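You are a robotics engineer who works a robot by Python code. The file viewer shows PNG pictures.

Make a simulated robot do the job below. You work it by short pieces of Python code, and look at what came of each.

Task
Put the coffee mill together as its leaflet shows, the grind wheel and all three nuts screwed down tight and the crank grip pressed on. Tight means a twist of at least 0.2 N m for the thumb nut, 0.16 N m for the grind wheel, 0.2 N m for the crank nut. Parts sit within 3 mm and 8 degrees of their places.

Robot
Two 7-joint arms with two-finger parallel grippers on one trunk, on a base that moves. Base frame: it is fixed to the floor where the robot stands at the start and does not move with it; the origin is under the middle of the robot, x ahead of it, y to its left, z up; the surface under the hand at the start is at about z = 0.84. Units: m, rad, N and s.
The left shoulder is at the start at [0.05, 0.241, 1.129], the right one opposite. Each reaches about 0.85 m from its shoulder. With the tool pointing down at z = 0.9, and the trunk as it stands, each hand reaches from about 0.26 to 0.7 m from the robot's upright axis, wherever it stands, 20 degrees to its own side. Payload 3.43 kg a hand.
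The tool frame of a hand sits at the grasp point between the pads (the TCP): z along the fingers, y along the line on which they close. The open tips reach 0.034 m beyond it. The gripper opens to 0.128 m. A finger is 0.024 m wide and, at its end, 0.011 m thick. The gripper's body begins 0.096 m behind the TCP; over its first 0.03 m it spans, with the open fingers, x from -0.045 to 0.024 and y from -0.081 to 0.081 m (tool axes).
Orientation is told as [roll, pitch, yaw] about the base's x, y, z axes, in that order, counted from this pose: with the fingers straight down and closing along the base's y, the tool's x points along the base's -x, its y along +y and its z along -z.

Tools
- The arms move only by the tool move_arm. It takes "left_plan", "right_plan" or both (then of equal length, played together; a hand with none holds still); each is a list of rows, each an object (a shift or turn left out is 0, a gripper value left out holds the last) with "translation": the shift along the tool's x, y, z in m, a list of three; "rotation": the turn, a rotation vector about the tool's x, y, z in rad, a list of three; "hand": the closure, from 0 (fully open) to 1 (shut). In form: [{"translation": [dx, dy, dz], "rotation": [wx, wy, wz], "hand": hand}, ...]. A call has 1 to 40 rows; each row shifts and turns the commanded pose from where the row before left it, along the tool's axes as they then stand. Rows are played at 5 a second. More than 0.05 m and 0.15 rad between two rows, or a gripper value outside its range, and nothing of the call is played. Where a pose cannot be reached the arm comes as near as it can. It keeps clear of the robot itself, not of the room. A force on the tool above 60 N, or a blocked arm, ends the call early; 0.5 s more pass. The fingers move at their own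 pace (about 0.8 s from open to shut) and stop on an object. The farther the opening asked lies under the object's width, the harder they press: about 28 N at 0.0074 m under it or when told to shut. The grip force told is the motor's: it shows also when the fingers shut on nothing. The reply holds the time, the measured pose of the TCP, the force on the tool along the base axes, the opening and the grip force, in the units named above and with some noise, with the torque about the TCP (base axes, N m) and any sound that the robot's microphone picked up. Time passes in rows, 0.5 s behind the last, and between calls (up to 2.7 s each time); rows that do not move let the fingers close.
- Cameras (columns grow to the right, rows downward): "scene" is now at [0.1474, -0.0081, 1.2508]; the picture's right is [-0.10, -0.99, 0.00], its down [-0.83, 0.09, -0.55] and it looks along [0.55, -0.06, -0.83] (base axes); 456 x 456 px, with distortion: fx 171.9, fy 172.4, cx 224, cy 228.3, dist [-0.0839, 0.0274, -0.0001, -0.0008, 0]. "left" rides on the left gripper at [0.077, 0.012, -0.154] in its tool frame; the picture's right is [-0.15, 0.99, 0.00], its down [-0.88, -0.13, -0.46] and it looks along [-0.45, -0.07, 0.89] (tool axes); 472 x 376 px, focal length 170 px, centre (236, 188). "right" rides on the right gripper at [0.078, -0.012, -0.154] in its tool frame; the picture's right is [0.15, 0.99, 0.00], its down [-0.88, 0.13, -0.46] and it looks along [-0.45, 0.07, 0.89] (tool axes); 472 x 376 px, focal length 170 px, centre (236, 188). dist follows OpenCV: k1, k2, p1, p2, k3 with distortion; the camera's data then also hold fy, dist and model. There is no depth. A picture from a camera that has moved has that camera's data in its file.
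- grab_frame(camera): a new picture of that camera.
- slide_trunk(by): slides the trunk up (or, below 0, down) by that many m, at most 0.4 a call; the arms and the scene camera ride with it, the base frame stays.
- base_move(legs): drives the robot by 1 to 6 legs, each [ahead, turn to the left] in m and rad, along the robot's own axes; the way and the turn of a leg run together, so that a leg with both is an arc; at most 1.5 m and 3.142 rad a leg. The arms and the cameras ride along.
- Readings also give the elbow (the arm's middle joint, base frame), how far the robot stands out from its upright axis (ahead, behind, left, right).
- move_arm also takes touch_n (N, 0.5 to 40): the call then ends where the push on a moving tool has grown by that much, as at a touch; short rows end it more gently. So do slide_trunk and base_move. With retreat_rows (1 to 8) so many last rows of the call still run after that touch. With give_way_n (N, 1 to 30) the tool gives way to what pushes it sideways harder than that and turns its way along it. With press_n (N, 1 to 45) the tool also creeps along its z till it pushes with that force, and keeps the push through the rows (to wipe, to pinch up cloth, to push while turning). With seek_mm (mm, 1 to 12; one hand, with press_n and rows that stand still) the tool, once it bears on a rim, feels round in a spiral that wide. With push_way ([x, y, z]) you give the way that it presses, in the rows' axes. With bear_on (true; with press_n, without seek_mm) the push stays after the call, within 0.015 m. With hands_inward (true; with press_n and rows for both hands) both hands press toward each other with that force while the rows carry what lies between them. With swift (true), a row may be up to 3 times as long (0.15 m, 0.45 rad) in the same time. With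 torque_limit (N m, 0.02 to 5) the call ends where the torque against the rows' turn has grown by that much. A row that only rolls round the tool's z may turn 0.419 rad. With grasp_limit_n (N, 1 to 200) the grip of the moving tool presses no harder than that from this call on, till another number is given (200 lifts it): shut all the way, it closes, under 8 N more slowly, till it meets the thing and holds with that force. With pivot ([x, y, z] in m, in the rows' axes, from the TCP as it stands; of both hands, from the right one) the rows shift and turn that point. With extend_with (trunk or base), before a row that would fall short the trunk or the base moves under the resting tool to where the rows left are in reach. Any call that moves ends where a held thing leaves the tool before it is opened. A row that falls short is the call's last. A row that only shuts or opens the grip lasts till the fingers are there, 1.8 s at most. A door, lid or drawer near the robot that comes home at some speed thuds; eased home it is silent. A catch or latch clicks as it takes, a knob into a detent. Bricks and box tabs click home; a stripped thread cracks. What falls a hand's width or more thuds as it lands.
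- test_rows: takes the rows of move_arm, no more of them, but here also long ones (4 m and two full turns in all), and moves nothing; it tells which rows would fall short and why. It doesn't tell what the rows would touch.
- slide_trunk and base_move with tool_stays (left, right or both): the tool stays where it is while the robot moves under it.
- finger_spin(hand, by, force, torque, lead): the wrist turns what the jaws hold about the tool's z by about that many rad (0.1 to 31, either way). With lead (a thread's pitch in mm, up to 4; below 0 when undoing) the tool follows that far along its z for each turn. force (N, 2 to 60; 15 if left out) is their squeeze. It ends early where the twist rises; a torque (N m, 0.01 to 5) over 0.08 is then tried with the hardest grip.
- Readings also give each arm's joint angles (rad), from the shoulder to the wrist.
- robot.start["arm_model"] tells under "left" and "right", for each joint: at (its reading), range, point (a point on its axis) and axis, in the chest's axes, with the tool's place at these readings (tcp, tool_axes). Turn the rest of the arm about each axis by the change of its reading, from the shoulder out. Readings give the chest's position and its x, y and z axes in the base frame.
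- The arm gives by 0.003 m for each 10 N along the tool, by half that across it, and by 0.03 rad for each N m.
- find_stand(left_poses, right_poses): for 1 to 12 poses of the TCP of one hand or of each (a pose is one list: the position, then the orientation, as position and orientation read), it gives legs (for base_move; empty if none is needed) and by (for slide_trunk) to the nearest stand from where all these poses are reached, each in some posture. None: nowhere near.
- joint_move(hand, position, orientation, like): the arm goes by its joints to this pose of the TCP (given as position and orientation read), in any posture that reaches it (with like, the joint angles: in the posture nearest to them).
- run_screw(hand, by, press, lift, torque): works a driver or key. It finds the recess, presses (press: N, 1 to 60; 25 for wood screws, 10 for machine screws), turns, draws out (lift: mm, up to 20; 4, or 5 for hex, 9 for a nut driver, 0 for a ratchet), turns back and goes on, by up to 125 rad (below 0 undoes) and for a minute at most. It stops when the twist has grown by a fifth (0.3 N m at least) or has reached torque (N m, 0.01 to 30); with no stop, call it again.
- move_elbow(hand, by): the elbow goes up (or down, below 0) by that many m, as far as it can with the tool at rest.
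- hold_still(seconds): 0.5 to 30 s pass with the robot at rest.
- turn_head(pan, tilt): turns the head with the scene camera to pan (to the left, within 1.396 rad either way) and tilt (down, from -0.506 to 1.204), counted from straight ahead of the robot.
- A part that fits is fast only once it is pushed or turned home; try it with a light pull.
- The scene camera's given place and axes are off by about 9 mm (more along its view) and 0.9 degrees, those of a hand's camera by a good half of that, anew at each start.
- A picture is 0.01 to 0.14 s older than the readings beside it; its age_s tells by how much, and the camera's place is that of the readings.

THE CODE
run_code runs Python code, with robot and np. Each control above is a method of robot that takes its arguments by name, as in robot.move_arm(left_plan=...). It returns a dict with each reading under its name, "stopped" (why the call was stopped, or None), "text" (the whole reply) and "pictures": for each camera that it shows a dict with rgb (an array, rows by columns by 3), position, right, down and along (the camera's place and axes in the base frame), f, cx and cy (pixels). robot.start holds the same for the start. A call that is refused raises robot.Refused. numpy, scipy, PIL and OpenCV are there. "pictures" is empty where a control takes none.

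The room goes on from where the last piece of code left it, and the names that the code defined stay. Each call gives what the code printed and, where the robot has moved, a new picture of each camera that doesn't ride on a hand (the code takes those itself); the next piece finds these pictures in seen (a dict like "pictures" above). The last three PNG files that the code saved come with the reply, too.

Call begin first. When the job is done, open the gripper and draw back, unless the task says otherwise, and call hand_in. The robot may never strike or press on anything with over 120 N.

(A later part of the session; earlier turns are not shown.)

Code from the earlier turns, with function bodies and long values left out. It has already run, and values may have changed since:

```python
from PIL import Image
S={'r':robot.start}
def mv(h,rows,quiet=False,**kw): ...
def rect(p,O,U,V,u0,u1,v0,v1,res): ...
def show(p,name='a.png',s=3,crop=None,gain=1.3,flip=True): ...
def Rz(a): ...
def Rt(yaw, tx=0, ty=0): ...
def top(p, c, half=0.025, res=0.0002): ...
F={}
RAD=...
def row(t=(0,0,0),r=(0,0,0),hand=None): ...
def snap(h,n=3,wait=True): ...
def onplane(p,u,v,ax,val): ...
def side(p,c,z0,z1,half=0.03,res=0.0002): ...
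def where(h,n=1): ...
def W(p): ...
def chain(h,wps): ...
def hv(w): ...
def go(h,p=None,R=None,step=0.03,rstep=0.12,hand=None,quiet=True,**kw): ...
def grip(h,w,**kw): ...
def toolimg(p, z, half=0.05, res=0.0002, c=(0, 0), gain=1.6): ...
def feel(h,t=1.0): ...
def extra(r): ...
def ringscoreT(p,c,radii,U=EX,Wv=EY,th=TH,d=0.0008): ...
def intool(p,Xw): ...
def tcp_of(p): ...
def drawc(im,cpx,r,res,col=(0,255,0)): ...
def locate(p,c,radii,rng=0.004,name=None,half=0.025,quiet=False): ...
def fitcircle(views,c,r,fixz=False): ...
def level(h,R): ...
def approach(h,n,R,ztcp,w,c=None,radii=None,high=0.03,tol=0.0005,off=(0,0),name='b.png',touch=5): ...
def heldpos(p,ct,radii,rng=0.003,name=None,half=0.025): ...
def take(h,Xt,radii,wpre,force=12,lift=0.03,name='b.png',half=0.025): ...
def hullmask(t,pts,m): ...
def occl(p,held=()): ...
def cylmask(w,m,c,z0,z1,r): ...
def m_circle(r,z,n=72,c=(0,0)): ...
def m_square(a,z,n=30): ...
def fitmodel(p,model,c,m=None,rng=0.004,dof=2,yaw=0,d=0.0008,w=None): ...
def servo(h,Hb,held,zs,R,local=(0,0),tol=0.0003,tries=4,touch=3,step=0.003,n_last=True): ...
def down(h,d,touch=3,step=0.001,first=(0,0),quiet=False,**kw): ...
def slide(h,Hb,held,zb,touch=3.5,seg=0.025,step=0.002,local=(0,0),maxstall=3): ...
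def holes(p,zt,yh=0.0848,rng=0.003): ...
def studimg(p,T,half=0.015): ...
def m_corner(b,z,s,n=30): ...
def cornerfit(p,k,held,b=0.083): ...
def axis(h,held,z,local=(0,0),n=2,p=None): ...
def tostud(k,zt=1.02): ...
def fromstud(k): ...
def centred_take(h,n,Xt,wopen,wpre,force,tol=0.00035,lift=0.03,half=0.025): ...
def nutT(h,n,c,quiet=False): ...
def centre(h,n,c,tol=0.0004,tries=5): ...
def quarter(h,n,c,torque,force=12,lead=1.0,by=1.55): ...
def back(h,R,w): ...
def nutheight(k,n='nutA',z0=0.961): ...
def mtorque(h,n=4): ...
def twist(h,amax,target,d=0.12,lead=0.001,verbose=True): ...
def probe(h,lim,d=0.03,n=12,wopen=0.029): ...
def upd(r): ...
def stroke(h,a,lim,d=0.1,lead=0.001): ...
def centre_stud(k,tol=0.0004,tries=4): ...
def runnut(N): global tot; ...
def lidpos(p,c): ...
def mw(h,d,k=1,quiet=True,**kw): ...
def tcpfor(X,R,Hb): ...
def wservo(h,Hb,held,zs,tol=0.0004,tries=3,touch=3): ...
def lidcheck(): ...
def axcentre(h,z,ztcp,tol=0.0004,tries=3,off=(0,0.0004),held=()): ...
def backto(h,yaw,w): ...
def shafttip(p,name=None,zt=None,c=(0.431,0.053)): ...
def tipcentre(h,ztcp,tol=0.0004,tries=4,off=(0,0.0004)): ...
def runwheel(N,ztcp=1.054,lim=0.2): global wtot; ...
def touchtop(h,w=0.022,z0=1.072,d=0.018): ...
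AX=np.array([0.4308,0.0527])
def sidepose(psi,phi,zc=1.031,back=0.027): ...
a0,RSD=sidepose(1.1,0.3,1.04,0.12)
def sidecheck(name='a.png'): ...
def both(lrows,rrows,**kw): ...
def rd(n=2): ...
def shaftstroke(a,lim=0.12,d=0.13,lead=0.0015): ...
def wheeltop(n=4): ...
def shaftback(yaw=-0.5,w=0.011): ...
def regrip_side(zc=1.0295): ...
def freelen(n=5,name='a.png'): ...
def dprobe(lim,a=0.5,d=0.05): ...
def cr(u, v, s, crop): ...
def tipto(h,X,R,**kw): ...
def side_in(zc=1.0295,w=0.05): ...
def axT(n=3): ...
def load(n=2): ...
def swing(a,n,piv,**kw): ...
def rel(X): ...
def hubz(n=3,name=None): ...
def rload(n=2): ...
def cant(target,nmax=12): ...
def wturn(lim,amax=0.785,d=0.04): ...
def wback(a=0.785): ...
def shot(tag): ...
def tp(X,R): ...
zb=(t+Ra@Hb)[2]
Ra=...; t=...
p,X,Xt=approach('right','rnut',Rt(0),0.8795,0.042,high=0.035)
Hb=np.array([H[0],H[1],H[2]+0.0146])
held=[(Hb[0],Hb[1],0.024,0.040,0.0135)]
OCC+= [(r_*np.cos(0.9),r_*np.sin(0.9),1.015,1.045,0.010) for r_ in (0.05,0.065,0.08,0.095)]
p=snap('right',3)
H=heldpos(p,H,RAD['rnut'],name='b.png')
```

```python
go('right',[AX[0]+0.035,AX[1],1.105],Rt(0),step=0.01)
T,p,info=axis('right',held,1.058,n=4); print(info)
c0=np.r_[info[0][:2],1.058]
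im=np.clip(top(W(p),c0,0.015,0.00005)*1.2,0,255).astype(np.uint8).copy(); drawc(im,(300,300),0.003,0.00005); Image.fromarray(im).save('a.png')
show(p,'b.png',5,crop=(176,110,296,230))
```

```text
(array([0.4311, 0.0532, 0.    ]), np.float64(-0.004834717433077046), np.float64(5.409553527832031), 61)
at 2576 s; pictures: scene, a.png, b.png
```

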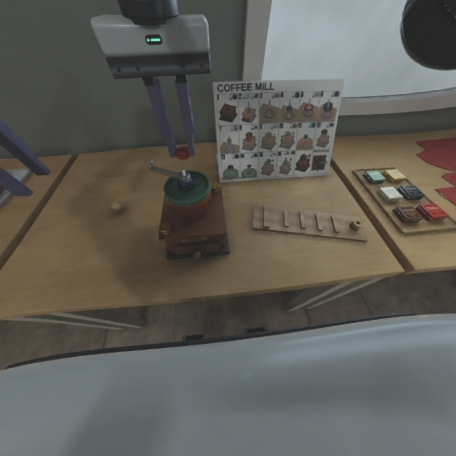

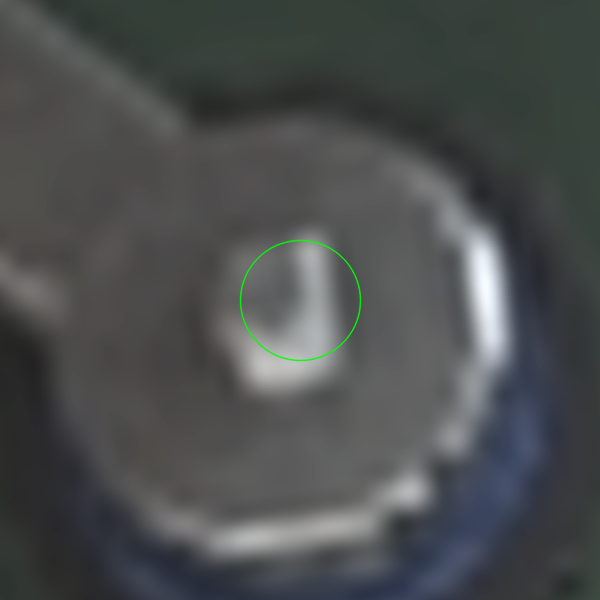

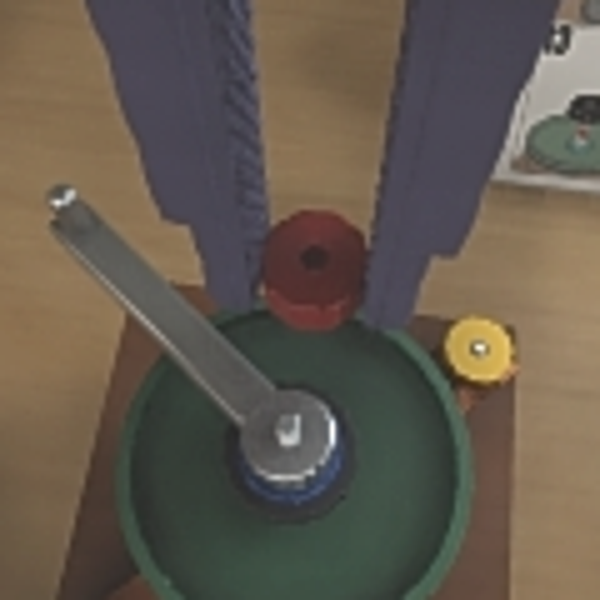

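```python
LOC=(0.0007,0.0011)
Hb=np.array([-0.0006,-0.0001,0.0395])
go('right',[AX[0],AX[1]+0.001,1.108],Rt(0),step=0.01)
p,ok=servo('right',Hb,held,[1.063],Rt(0),local=LOC)
p,ok=slide('right',Hb,held,1.040,seg=0.010,step=0.0008,local=LOC,maxstall=2)
show(p,'a.png',5,crop=(176,110,296,230))
```

```text
z 1.0694 err [0.1  0.48 6.43] box [431.4  52.7] -0.0018 sc 6.2 62
  z 1.0631 err [-0.43  0.48  0.09] box [431.3  53.1] -0.0043 sc 6.1 60
  z 1.0627 err [ 0.04 -0.92 -0.34] box [431.3  52.1] 0.0032 sc 6.0 60
  z 1.0630 err [-0.44  0.4   0.01] box [431.9  52.4] -0.0025 sc 6.1 60
  z 1.0625 err [ 0.61 -0.05 -0.53] box [430.5  52.8] -0.0005 sc 6.1 58
  z 1.0625 err [ 0.72 -0.07] box [430.5  52.8] F [0.7, -0.1, -0.1]
   touch at 1.0578 []
  z 1.0579 err [-0.58  0.4 ] box [430.8  52.8] F [-0.7, -0.4, 0.0]
  z 1.0467 err [-0.46 -0.83] box [430.6  52.9] F [-0.2, -0.2, 0.2]
   touch at 1.0445 []
  z 1.0445 err [0.09 0.44] box [430.7  53.4] F [0.5, -0.7, 0.4]
   touch at 1.0445 []
  z 1.0445 err [0.13 0.18] box [430.6  53.3] F [0.6, -0.6, -0.2]
at 2594 s; pictures: scene, a.png
```

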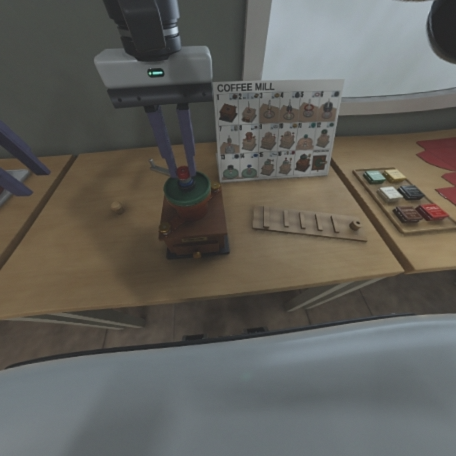

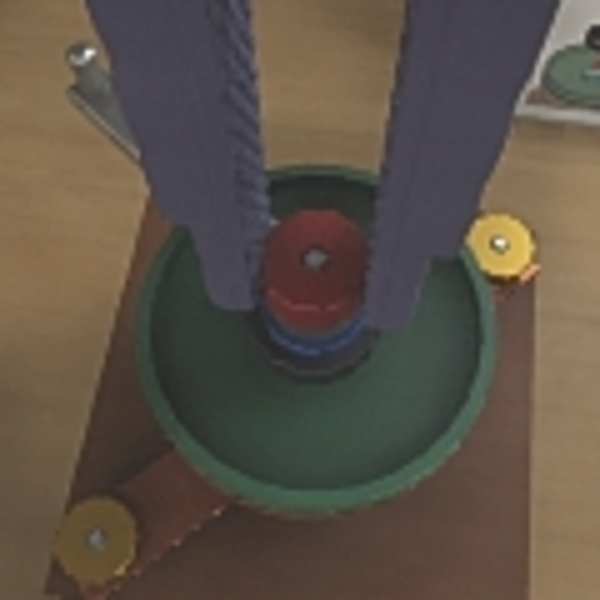

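```python
r=mv('right',[row([0,0,0.001]),row()],quiet=True); print(mtorque('right',2))
r,a=stroke('right',0.9,0.15,d=0.1,lead=0.001)
p=snap('right',2); show(p,'a.png',3,crop=(136,60,336,260))
t,Ra=where('right'); print('bottom',t+Ra@Hb)
r=mv('right',[row([0,0,-0.0007])]*3+[row()]*2,touch_n=3); print(mtorque('right',2))
t,Ra=where('right'); print('bottom',t+Ra@Hb)
```

```text
(array([ 0.385, -0.485,  2.575]), array([-0.13, -0.01, -0.01]))
stroke: turned 0.91 twist before -0.01 after -0.01 F [ 0.2 -0.5  2.7] w 0.0246 -> 0.0246 z 1.0843 
bottom [0.431  0.053  1.0445]
right t 2600.8 p [0.4308, 0.054, 1.0844] o [0.008, 0.002, -0.896] F [0.5, -1.7, -3.3] T [-0.1, 0.04, 0.0] w 0.0246 g 14.2 stop None
   > right joints allow a turn about the tool's z of: [4.363, -2.094]
(array([-0.285, -1.   , -3.01 ]), array([-0.15 ,  0.005, -0.01 ]))
bottom [0.4318 0.0537 1.0449]
at 2602 s; pictures: scene, a.png
```

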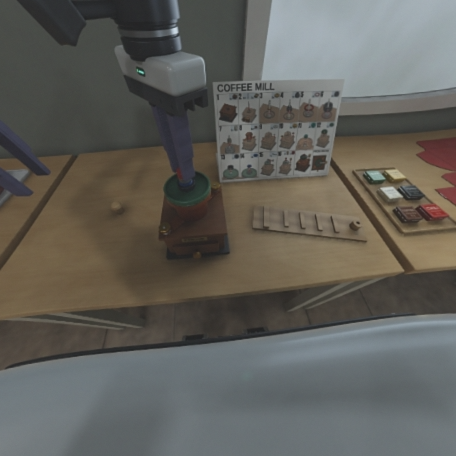

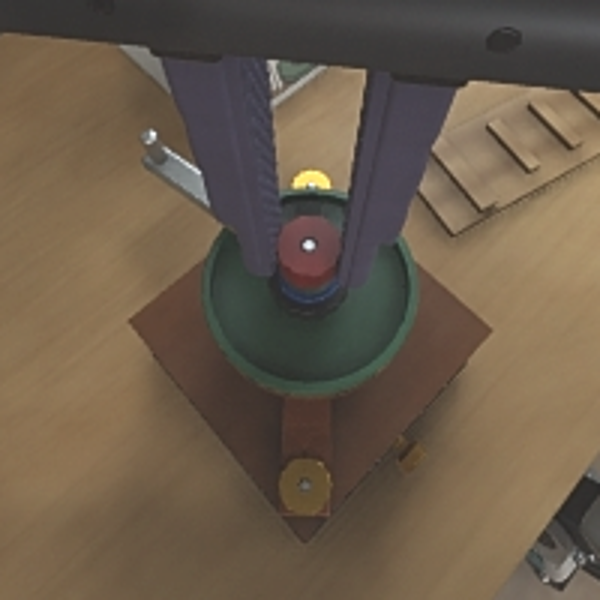

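```python
mv('right',[row([0,0,0.001])],quiet=True)
mv('right',[row(r=[0,0,-0.11])]*10,quiet=True,torque_limit=0.15)
r=mv('right',[row([0,0,-0.0007])]*3+[row()]*2,touch_n=3,quiet=True); print(mtorque('right',2)); t,Ra=where('right'); print('bottom',t+Ra@Hb)
mv('right',[row([0,0,0.001])],quiet=True)
grip('right',0.036,quiet=True); mw('right',[0,0,0.04],4)
p=snap('right',3); show(p,'a.png',3,crop=(136,60,336,260))
go('right',[0.43,-0.10,1.12],Rt(0.4,0,-0.2))
go('right',[0.42,-0.15,1.07],Rt(0.9,0,-0.6),hand=hv(0.05))
a,_=sidepose(1.1,0.3,1.040,0.10); go('right',a,RSD,step=0.02)
p=snap('right',4); show(p,'b.png',5,crop=(156,70,316,230))
Image.fromarray(np.clip(side(W(p),np.r_[AX,0],1.0,1.07,0.04,0.0001)*1.2,0,255).astype(np.uint8)).save('c.png')
```

```text
right t 2605.9 p [0.4325, 0.0546, 1.0851] o [0.004, 0.0, 0.204] F [0.2, -1.0, -0.7] T [-0.07, 0.02, 0.01] w 0.0246 g 14.3 stop stopped in row 4 (right hand): the force on the tool changed by as much as was asked; the commanded pose now lies on the row's line, as far along as the tool got
   > right joints allow a turn about the tool's z of: [5.585, -0.873]
   > stopped in row 4 (right hand): the force on the tool changed by as much as was asked; the commanded pose now lies on the row's line, as far along as the tool got
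(array([-0.515, -0.11 , -0.59 ]), array([-0.04,  0.02,  0.  ]))
bottom [0.4328 0.0547 1.0451]
at 2615 s; pictures: scene, a.png, b.png, c.png
```

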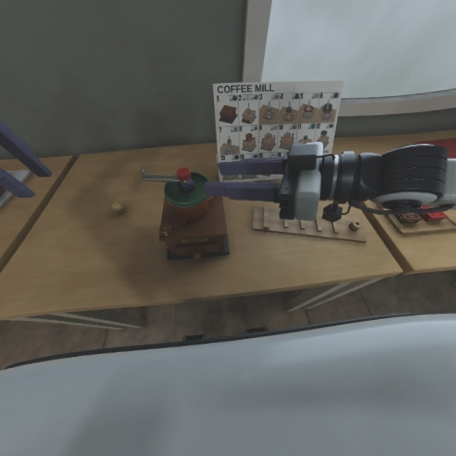

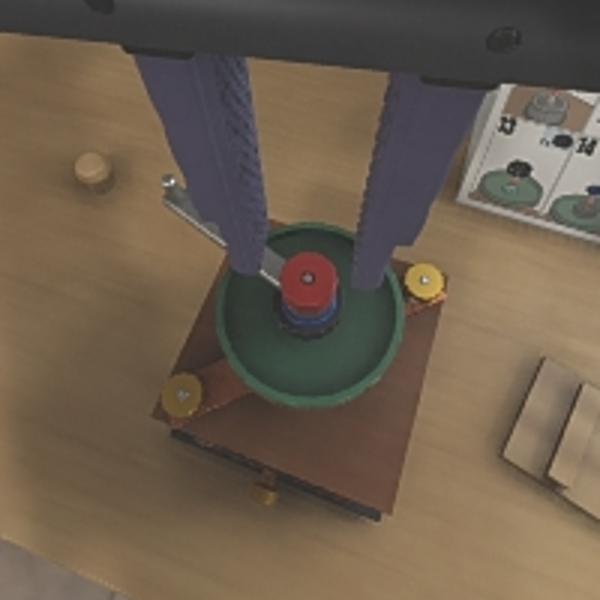

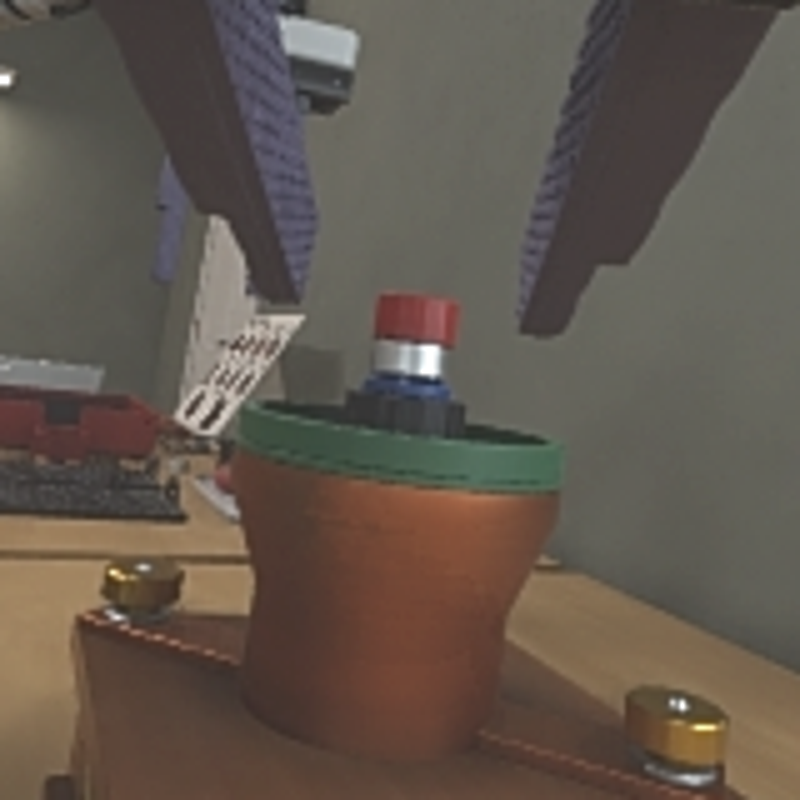

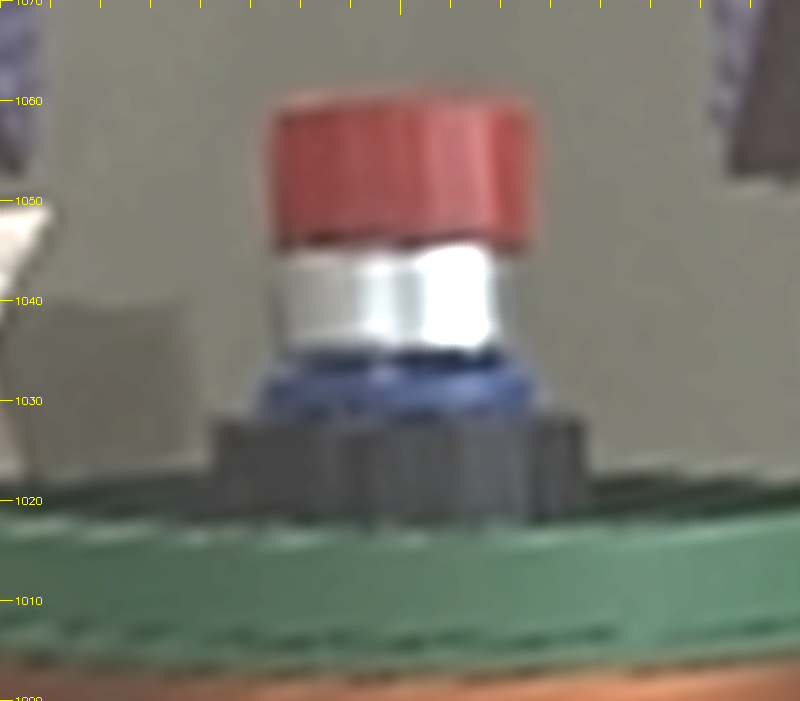

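```python
a,_=sidepose(1.1,0.3,1.040,0.065); go('right',a,RSD,step=0.01,touch_n=4)
a,_=sidepose(1.1,0.3,1.036,0.023); r=go('right',a,RSD,step=0.006,touch_n=4)
grip('right',0.045,quiet=True)
a,_=sidepose(1.1,0.3,1.0285,0.023); r=go('right',a,RSD,step=0.002,touch_n=3)
p,T=sidecheck('a.png')
grip('right',0.040,quiet=True); r=grip('right',0.0,grasp_limit_n=200)
go('left',[0.43,0.20,1.13],Rt(2.4),hand=hv(0.034)); go('left',[AX[0],AX[1],1.105],Rt(3.0),step=0.02)
def nutc(h,ztcp,ztop=1.059,tol=0.0005,tries=4,off=(0,0.0004),name=None):
    for k in range(tries):
        p=snap(h,2); X,Xt=locate(p,[AX[0],AX[1],ztop],[0.0128],rng=0.003,quiet=True,name=name,half=0.02); t,Ra=tcp_of(p); e=np.array([Xt[0]-off[0],Xt[1]-off[1],t[2]-ztcp])
        if (np.abs(e[:2]).max()<tol and abs(e[2])<0.001) or k==tries-1: break
        kk=max(2,int(abs(e[2])/0.003)); mv(h,[row([e[0]*0.8,e[1]*0.8,e[2]/kk])]+[row([0,0,e[2]/kk])]*(kk-1),quiet=True,touch_n=4)
    print('  nut err',np.round(e*1000,2),'world',np.round(X*1000,1),'tcp',np.round(t*1000,1)); return p,X
p,X=nutc('left',1.082,name='b.png')
p,T=sidecheck('c.png')
```

```text
wheel dia 37.4 world [ 430.8   52.7 1026. ] tool [ 2.6  0.8 23.1]
right t 2623.2 p [0.4213, 0.033, 1.0356] o [-0.003, -1.271, 1.101] F [-0.1, -0.2, -0.3] T [-0.02, 0.0, 0.02] w 0.0359 g 27.5 stop None
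   > right joints allow a turn about the tool's z of: [5.76, -1.222]
  nut err [0.11 0.28 0.53] world [ 433.6   52.4 1059. ] tcp [ 433.6   53.1 1082.5]
wheel dia 35.6 world [ 431.    52.6 1026. ] tool [ 2.7  0.5 23.3]
at 2632 s; pictures: scene, a.png, b.png, c.png
```

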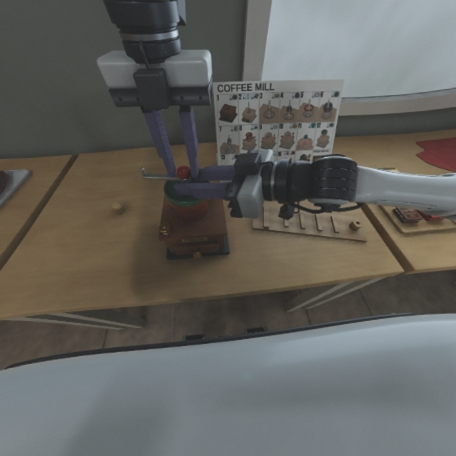

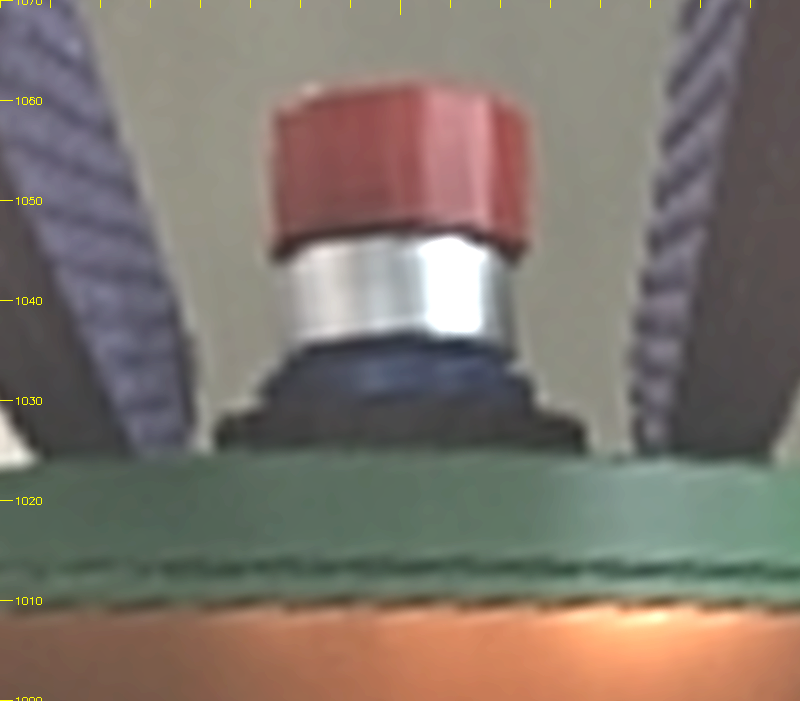

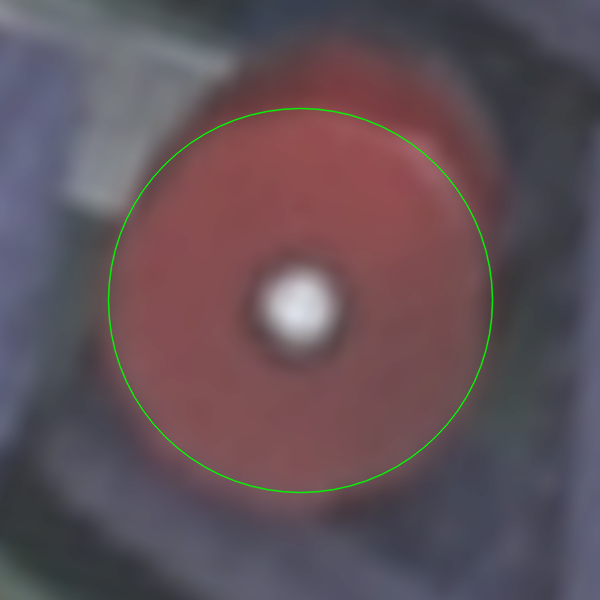

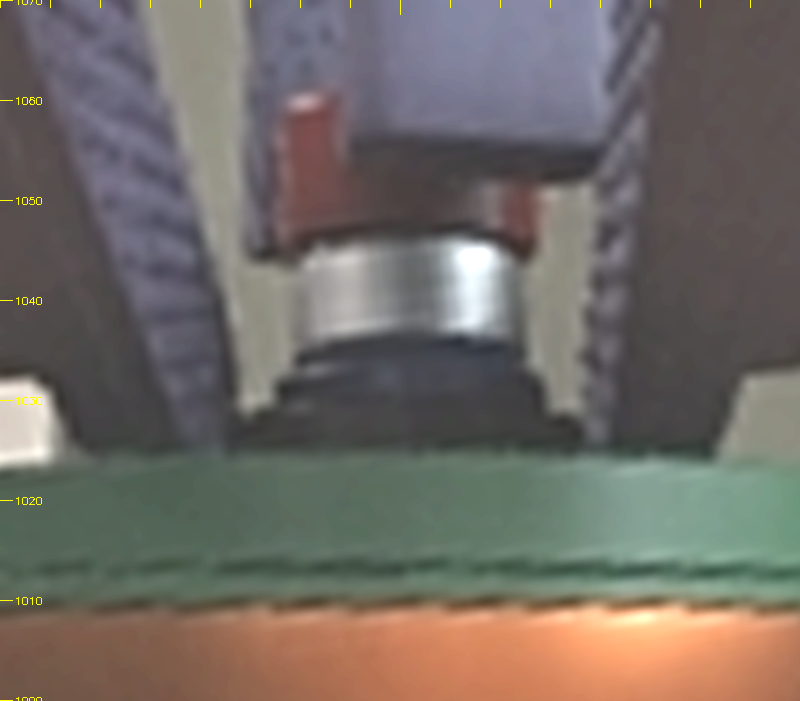

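```python
def stackimg():
    p=snap('right',3); return np.clip(side(W(p),np.r_[AX,0],1.015,1.068,0.022,0.00011)*1.3,0,255).astype(np.uint8)
def nstroke(a,lim,d=0.13,lead=0.001):
    n=max(1,int(round(a/d))); y0=S['r']['left_orientation'][2]
    r=upd(robot.move_arm(left_plan=[row([0,0,lead*a/n/2/np.pi],[0,0,a/n])]*n,torque_limit=lim))
    tu=(y0-r['left_orientation'][2]+0.5)%(2*np.pi)-0.5; m=rd(1)
    print('limit',lim,'turned %.2f'%tu,'STOP' if r['stopped'] else 'free','L F',np.round(m[:3],1),'Tz',m[5],'w',r['left_width'],'| R F',np.round(m[6:9],1),'Tz',m[11],'w',r['right_width']); return r,tu
mw('left',[0,0,0.002],1); grip('left',0.029,quiet=True); r=grip('left',0.0,grasp_limit_n=200)
ims=[stackimg()]; ntot=0
r,tu=nstroke(1.57,0.10); ntot+=tu; ims.append(stackimg())
if not r['stopped']:
    r,tu=nstroke(1.57,0.10); ntot+=tu; ims.append(stackimg())
Image.fromarray(np.hstack(ims)).save('a.png')
q=snap('left',2); show(q,'b.png',3,crop=(116,40,356,260))
```

```text
left t 2634.2 p [0.4335, 0.0535, 1.084] o [0.004, -0.001, 2.996] F [1.2, 0.2, 0.3] T [0.01, 0.01, 0.05] w 0.0259 g 28.1 stop None
   > left joints allow a turn about the tool's z of: [4.189, -2.443]
limit 0.1 turned 1.57 free L F [-0.4 -0.9 -0.2] Tz 0.03 w 0.0259 | R F [-0.1  1.1  0.3] Tz 0.04 w 0.0358
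limit 0.1 turned 1.57 free L F [-0.7  0.1  0.3] Tz 0.03 w 0.0259 | R F [ 0.5  0.3 -0. ] Tz 0.0 w 0.0355
at 2643 s; pictures: scene, a.png, b.png
```

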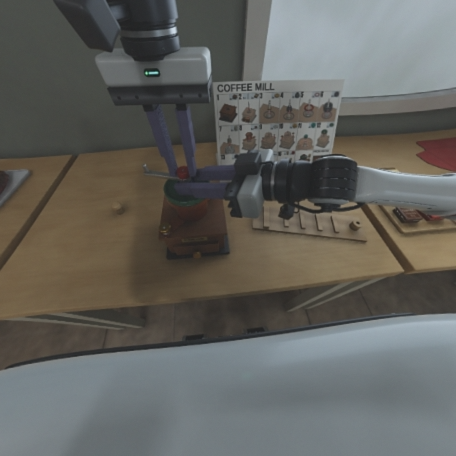

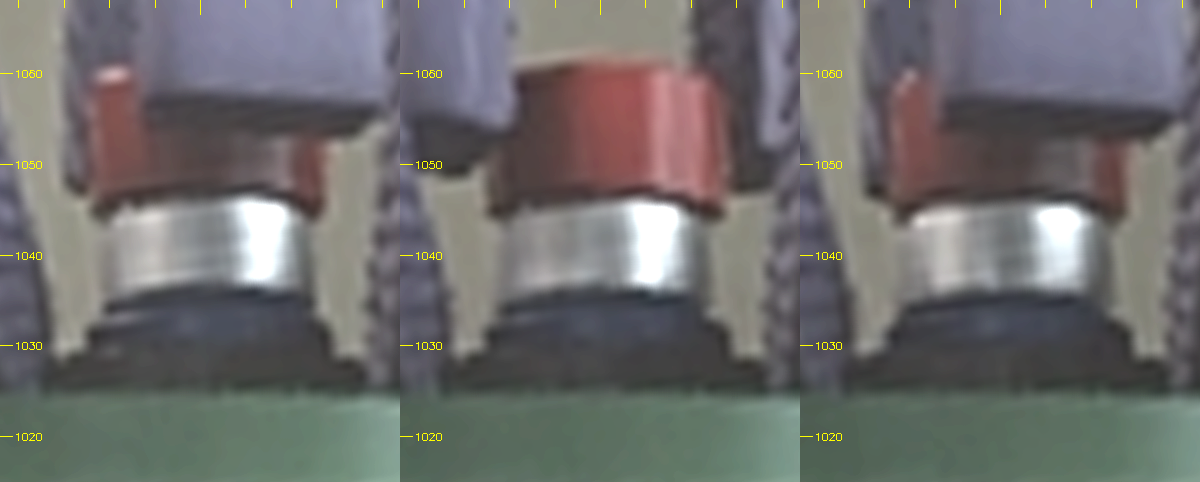

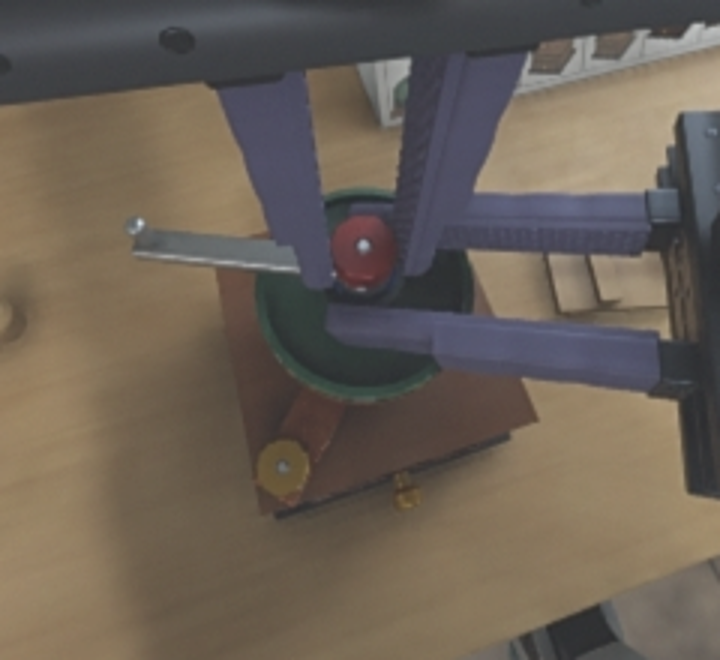

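```python
def nback(a,w=0.031):
    k=max(1,int(np.ceil(a/0.35))); mv('left',[row(hand=hv(w))]+[row()]*2,quiet=True); mv('left',[row(r=[0,0,-a/k])]*k,quiet=True,touch_n=None) if False else mv('left',[row(r=[0,0,-a/k])]*k,quiet=True)
ims=[]
for i in range(2):
    nback(4.71); p,X=nutc('left',1.084,ztop=1.059-ntot/2/np.pi*0.001,tol=0.0006,tries=3)
    ims.append(stackimg())
    grip('left',0.0,quiet=True); r,tu=nstroke(4.71,0.10); ntot+=tu
    if r['stopped']: break
ims.append(stackimg()); print(ntot/2/np.pi)
Image.fromarray(np.hstack(ims)).save('a.png')
q=snap('left',2); show(q,'b.png',3,crop=(116,40,356,260))
```

```text
nut err [ 0.33 -0.32 -0.38] world [ 433.3   53.1 1058.5] tcp [ 433.1   53.  1083.6]
limit 0.1 turned 4.71 free L F [ 0.2 -0.5 -0.2] Tz 0.0 w 0.026 | R F [-0.5 -0.1  0.2] Tz 0.0 w 0.0342
  nut err [-0.08  0.45 -0.03] world [ 433.1   52.8 1057.8] tcp [ 432.3   53.1 1084. ]
limit 0.1 turned 4.71 free L F [-0.8 -0.2 -0.3] Tz -0.01 w 0.0258 | R F [ 0.6 -0.3 -0. ] Tz 0.01 w 0.0342
1.998726760455265
at 2673 s; pictures: scene, a.png, b.png
```

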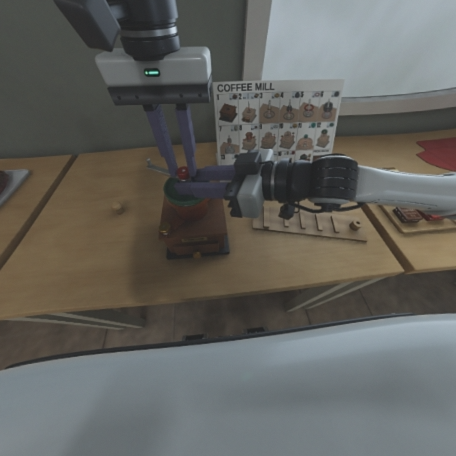

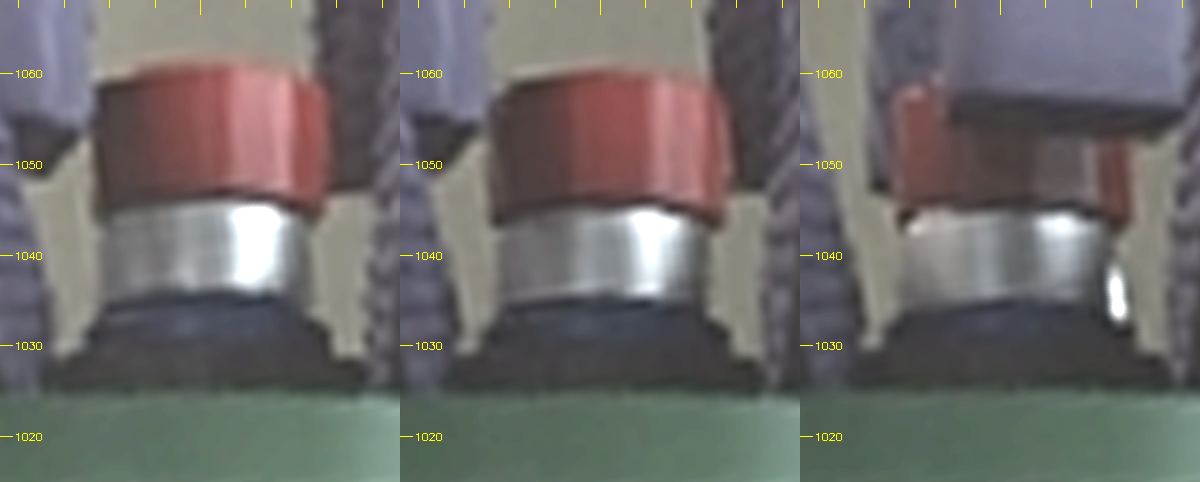

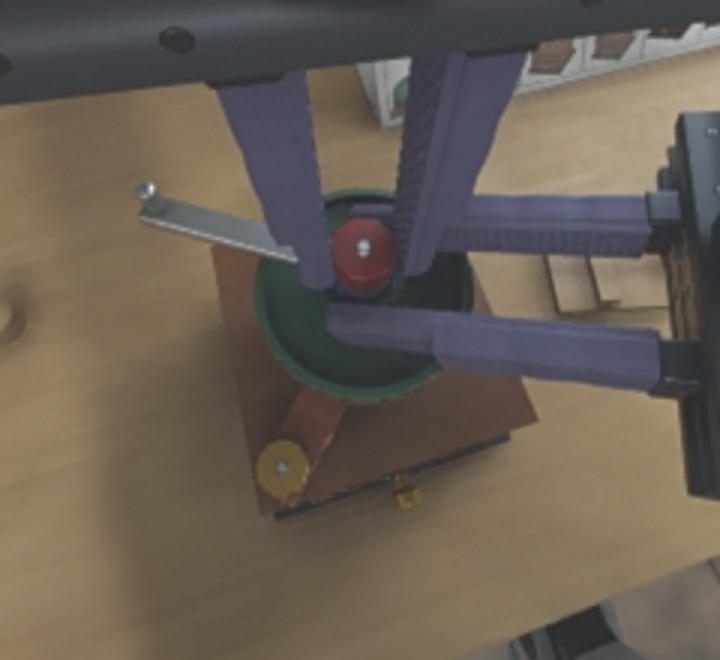

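```python
def crankang(p=None,zs=1.038):
    """direction of the crank's arm from the scene or hand camera: best edge score"""
    p=snap('left',2) if p is None else p; w=W(p); best=[]
    im=rect(w,np.r_[AX,zs],np.array([1.0,0,0]),np.array([0,1.0,0]),-0.11,0.11,-0.11,0.11,0.0005)
    sat=(im.max(2)-im.min(2))/(im.max(2)+5); g=(sat<0.2)&(im.mean(2)>35)
    for a in np.arange(-np.pi,np.pi,0.01):
        rr=np.arange(0.055,0.10,0.002)[:,None]; ll=np.arange(-0.005,0.0051,0.001)[None]
        x=rr*np.cos(a)-ll*np.sin(a); y=rr*np.sin(a)+ll*np.cos(a)
        best.append((g[((0.11-y)/0.0005).astype(int),((x+0.11)/0.0005).astype(int)].mean(),a))
    b=np.array(best); m=b[:,0].max(); a=b[np.argmax(b[:,0]),1]; sel=(b[:,0]>m-0.05)&(np.abs(b[:,1]-a)<0.2)
    return round(b[sel,1].mean(),3),round(m,2)
def scene():
    return np.array(Image.fromarray(robot.grab_frame(camera='scene')['pictures']['scene']['rgb'][140:215,130:230]).resize((300,225),Image.BICUBIC))
print(crankang(q))
nback(4.71); p,X=nutc('left',1.0835,ztop=1.057,tol=0.0006,tries=3); grip('left',0.0,quiet=True)
ims=[]; sc=[scene()]
for i in range(4):
    r,tu=nstroke(1.18,0.07,d=0.1); ntot+=tu; ims.append(stackimg()); sc.append(scene()); print('   crank',crankang())
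    if r['stopped']: break
print(ntot/2/np.pi)
Image.fromarray(np.hstack(ims)).save('a.png'); Image.fromarray(np.hstack(sc)).save('b.png')
```

```text
(np.float64(-0.677), np.float64(1.0))
  nut err [-0.35 -0.29 -0.27] world [ 432.6   53.3 1057. ] tcp [ 432.6   53.9 1083.2]
limit 0.07 turned 1.18 free L F [-0.4  0.1 -0. ] Tz 0.01 w 0.0259 | R F [ 0.6 -0.1  0. ] Tz -0.05 w 0.0342
   crank (np.float64(-3.037), np.float64(1.0))
limit 0.07 turned 1.18 free L F [ 0.4 -0.5  0.2] Tz 0.02 w 0.0259 | R F [-0.2  1.  -0.1] Tz 0.0 w 0.0342
   crank (np.float64(0.953), np.float64(1.0))
limit 0.07 turned 1.18 free L F [ 0.5 -0.8 -0.1] Tz -0.02 w 0.0259 | R F [-0.1  0.5 -0.3] Tz 0.02 w 0.0342
   crank (np.float64(0.958), np.float64(1.0))
limit 0.07 turned 0.81 STOP L F [-0.7  0.2  0.4] Tz -0.04 w 0.0259 | R F [1.1 0.1 0.1] Tz 0.01 w 0.0342
   crank (np.float64(-0.322), np.float64(0.99))
2.6906027906293555
at 2697 s; pictures: scene, a.png, b.png
```

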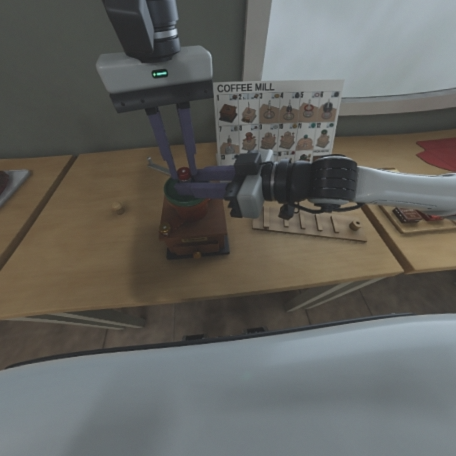

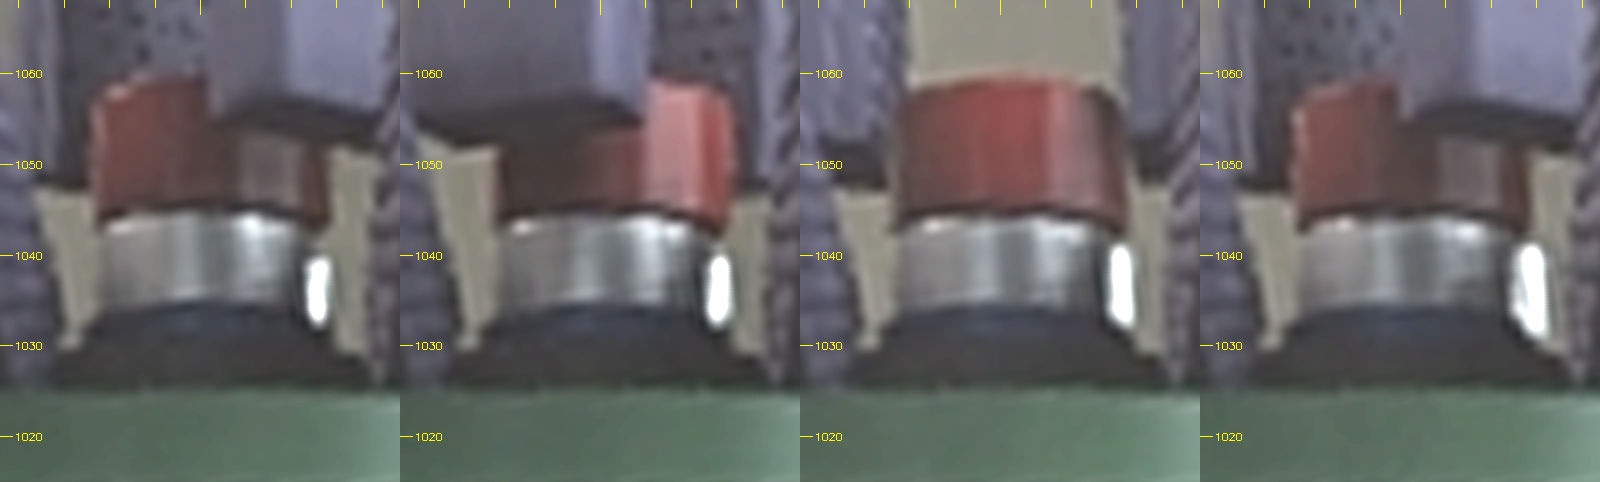

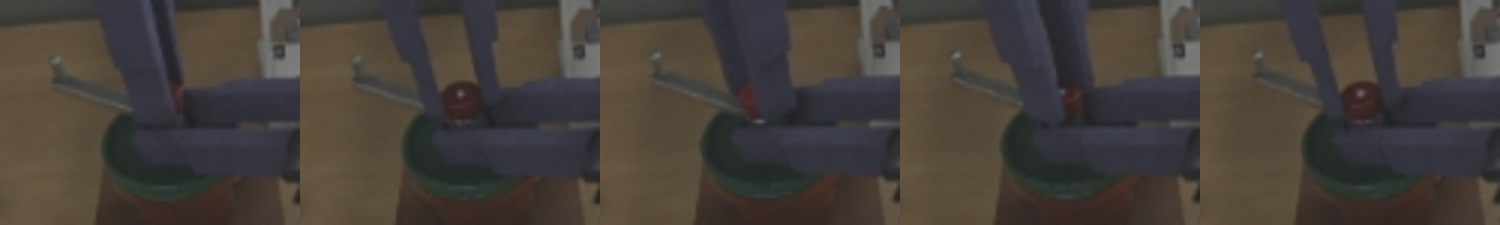

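```python
grip('left',0.031,quiet=True); mw('left',[0,0,0.025],3)
CA=0.955
def pinxy(a): return AX+0.095*np.array([np.cos(a),np.sin(a)])
go('left',np.r_[pinxy(CA),1.108],Rt(CA),hand=hv(0.022),step=0.02)
q=snap('left',3); show(q,'b.png',4,crop=(156,60,316,260))
im=np.clip(top(W(q),np.r_[pinxy(CA),1.056],0.02,0.00007)*1.3,0,255).astype(np.uint8).copy(); drawc(im,(285,285),0.004,0.00007); Image.fromarray(im).save('a.png')
s0=stackimg()
```

```text
at 2702 s; pictures: scene, b.png, a.png
```

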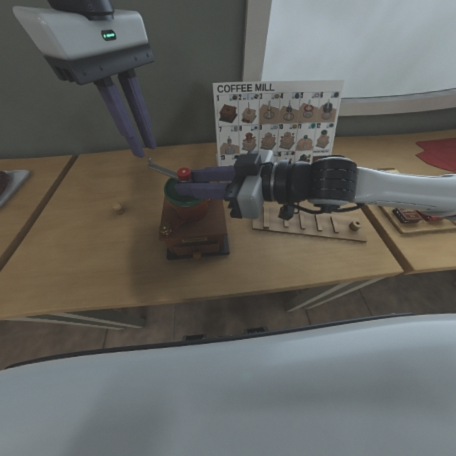

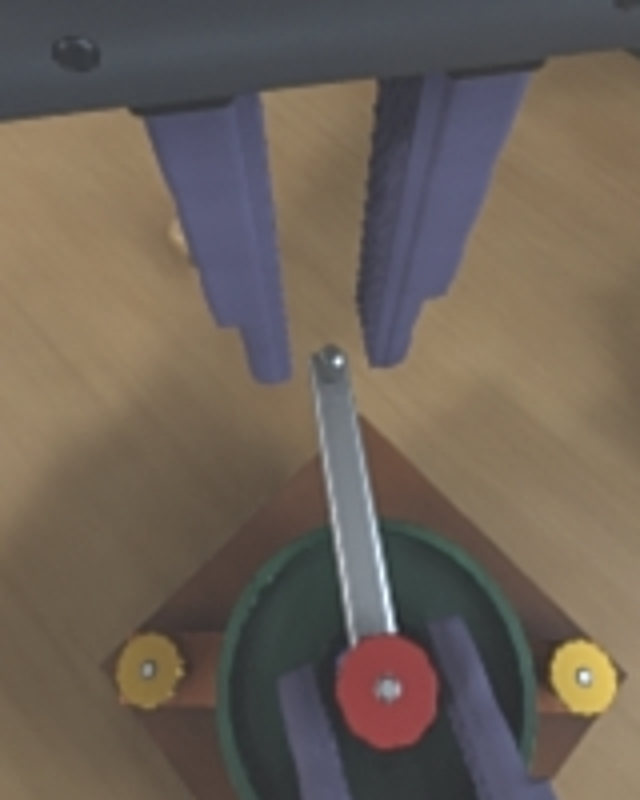

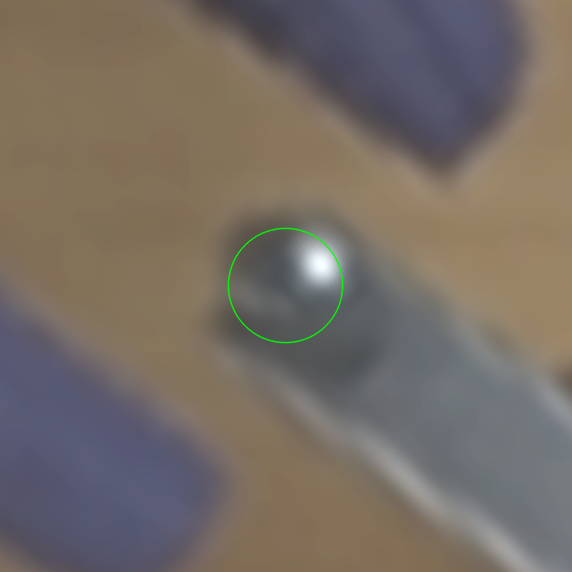

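```python
go('left',np.r_[pinxy(CA),1.077],Rt(CA),step=0.005,touch_n=3,hand=hv(0.014))
PF=[0.095,0.0,0.0]
def fork(a,n,touch=None):
    kw={} if touch is None else dict(touch_n=touch)
    y0=S['r']['left_orientation'][2]
    r=upd(robot.move_arm(left_plan=[row(r=[0,0,-a/n])]*n,pivot=PF,**kw)); m=rd(2); y=r['left_orientation'][2]
    tan=np.array([-np.sin(y),np.cos(y),0]); rad=np.array([np.cos(y),np.sin(y),0]); tr=np.array(S['r']['right_position'])
    print('fork %.3f->%.3f'%(y0,y),'STOP' if r['stopped'] else 'free','push tan %.2f (first %.2f) rad %.2f z %.2f'%(m[:3]@tan,np.array(r['left_contact_force'])@tan,m[:3]@rad,m[2]),'=> %.3f N m'%(-0.095*m[:3]@tan),'| R twist %.3f'%(m[11]+np.cross(np.r_[tr[:2]-AX,0],m[6:9])[2]),'w',S['r']['right_width'])
    return r
def nuttop():
    q=snap('left',3); return np.clip(top(W(q),np.r_[AX+[0.001,0.001],1.056],0.02,0.0001)*1.3,0,255).astype(np.uint8)
ims=[nuttop()]; ss=[stackimg()]
for i in range(3):
    r=fork(0.075,8,touch=2.5); ims.append(nuttop()); ss.append(stackimg())
    if r['stopped']: break
Image.fromarray(np.hstack(ims)).save('a.png'); Image.fromarray(np.hstack(ss)).save('b.png')
```

```text
fork 0.959->1.032 free push tan -0.99 (first -0.74) rad -0.01 z -0.13 => 0.094 N m | R twist 0.062 w 0.0342
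fork 1.032->1.107 free push tan -0.73 (first -1.21) rad -0.27 z -0.04 => 0.069 N m | R twist 0.049 w 0.0342
fork 1.107->1.186 free push tan -0.34 (first -0.63) rad 0.10 z 0.22 => 0.033 N m | R twist 0.039 w 0.0342
at 2716 s; pictures: scene, a.png, b.png
```

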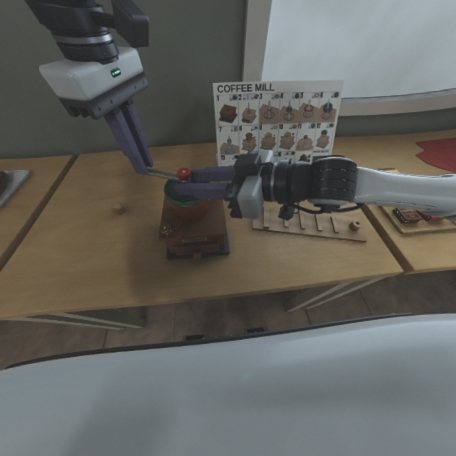

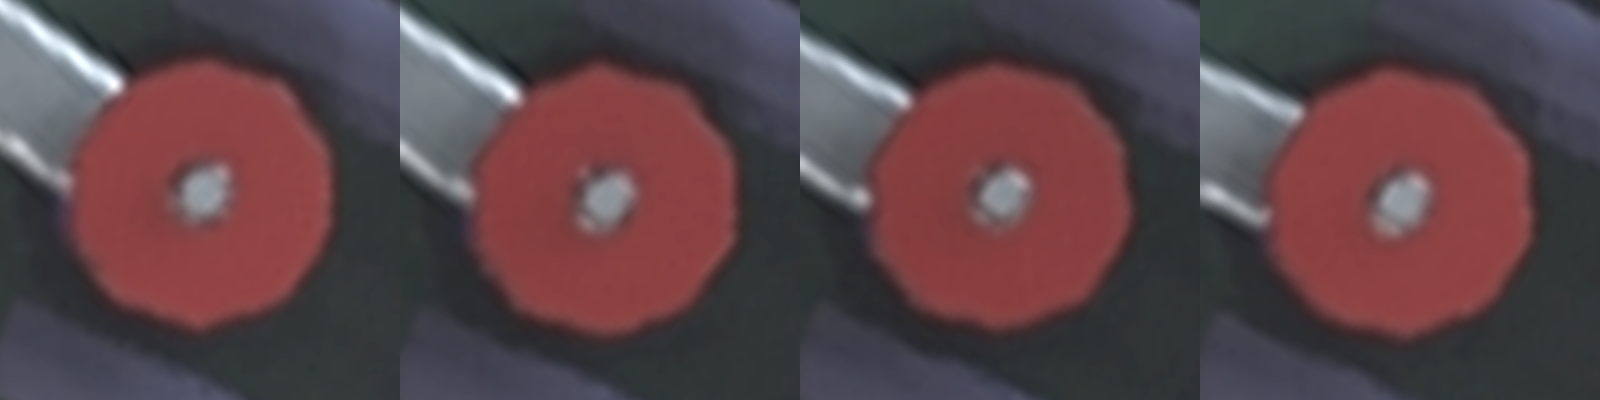

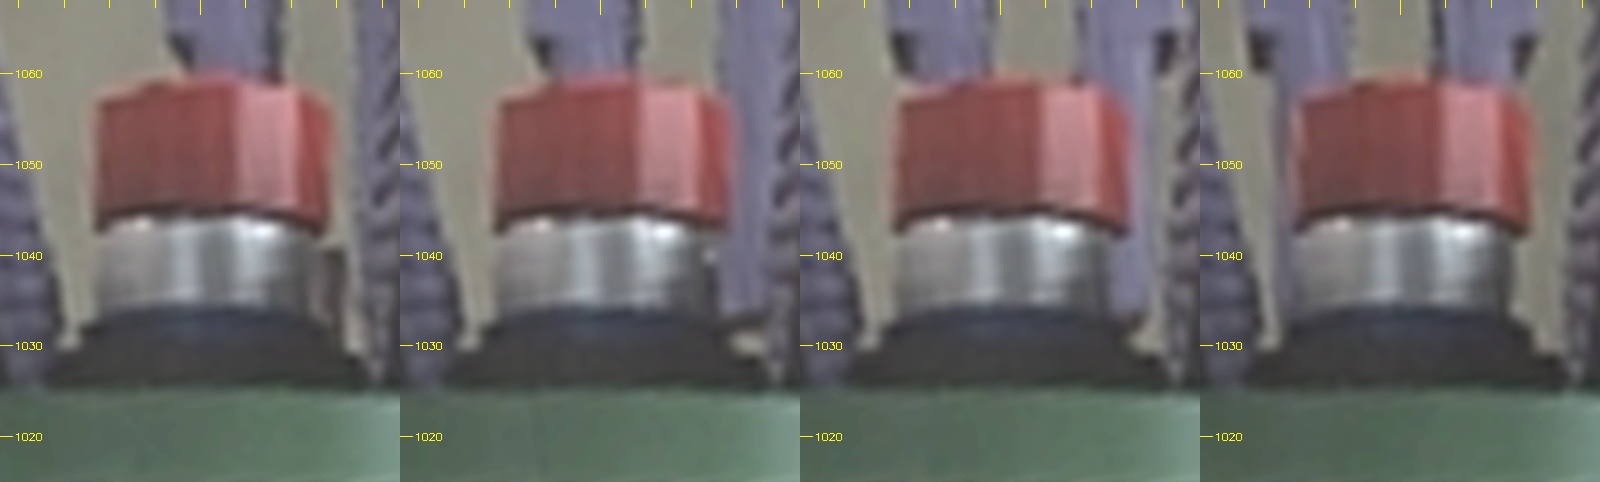

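```python
fork(-0.03,3); grip('left',0.022,quiet=True); mw('left',[0,0,0.03],3)
go('left',[AX[0]+0.001,AX[1],1.105],Rt(2.6),hand=hv(0.031),step=0.02)
p,X=nutc('left',1.0825,ztop=1.0562,tol=0.0005,tries=4,name='b.png')
r=grip('left',0.0)
def nprobe(lim,a=0.6,d=0.03,show=True):
    n=max(1,int(round(abs(a)/d))); y0=S['r']['left_orientation'][2]
    r=upd(robot.move_arm(left_plan=[row(r=[0,0,a/n])]*n,torque_limit=lim))
    tu=(y0-r['left_orientation'][2]+np.pi)%(2*np.pi)-np.pi
    print('limit %.2f'%lim,'turned %.3f of %.2f'%(tu,a),'STOP' if r['stopped'] else 'free','end Tz L',r['left_torque'][2],'R',r['right_torque'][2],'w',r['left_width'],r['right_width'],'Fz',r['left_contact_force'][2],r['right_contact_force'][2],[x for x in extra(r) if 'torque grew' not in x]); return r,tu
sc=[scene()]
for lim in (0.06,0.09,0.12):
    r,tu=nprobe(lim); sc.append(scene())
    if not r['stopped']: break
Image.fromarray(np.hstack(sc)).save('a.png')
```

```text
fork 1.181->1.157 free push tan -0.13 (first -0.17) rad 0.19 z -0.30 => 0.012 N m | R twist -0.002 w 0.0342
  nut err [-0.15 -0.05  0.39] world [ 433.2   52.2 1056.2] tcp [ 433.7   52.4 1082.9]
left t 2728.8 p [0.435, 0.0529, 1.0832] o [0.001, -0.006, 2.601] F [0.6, -0.4, -0.2] T [-0.04, 0.01, 0.0] w 0.026 g 27.7 stop None
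   > left joints allow a turn about the tool's z of: [3.665, -2.793]
limit 0.06 turned 0.026 of 0.60 STOP end Tz L -0.05 R 0.01 w 0.026 0.0342 Fz 0.0 0.3 []
limit 0.09 turned 0.354 of 0.60 STOP end Tz L -0.05 R 0.04 w 0.026 0.0342 Fz 0.0 -0.4 []
limit 0.12 turned 0.426 of 0.60 STOP end Tz L -0.08 R 0.07 w 0.026 0.0342 Fz -0.6 0.9 []
at 2739 s; pictures: scene, b.png, a.png
```

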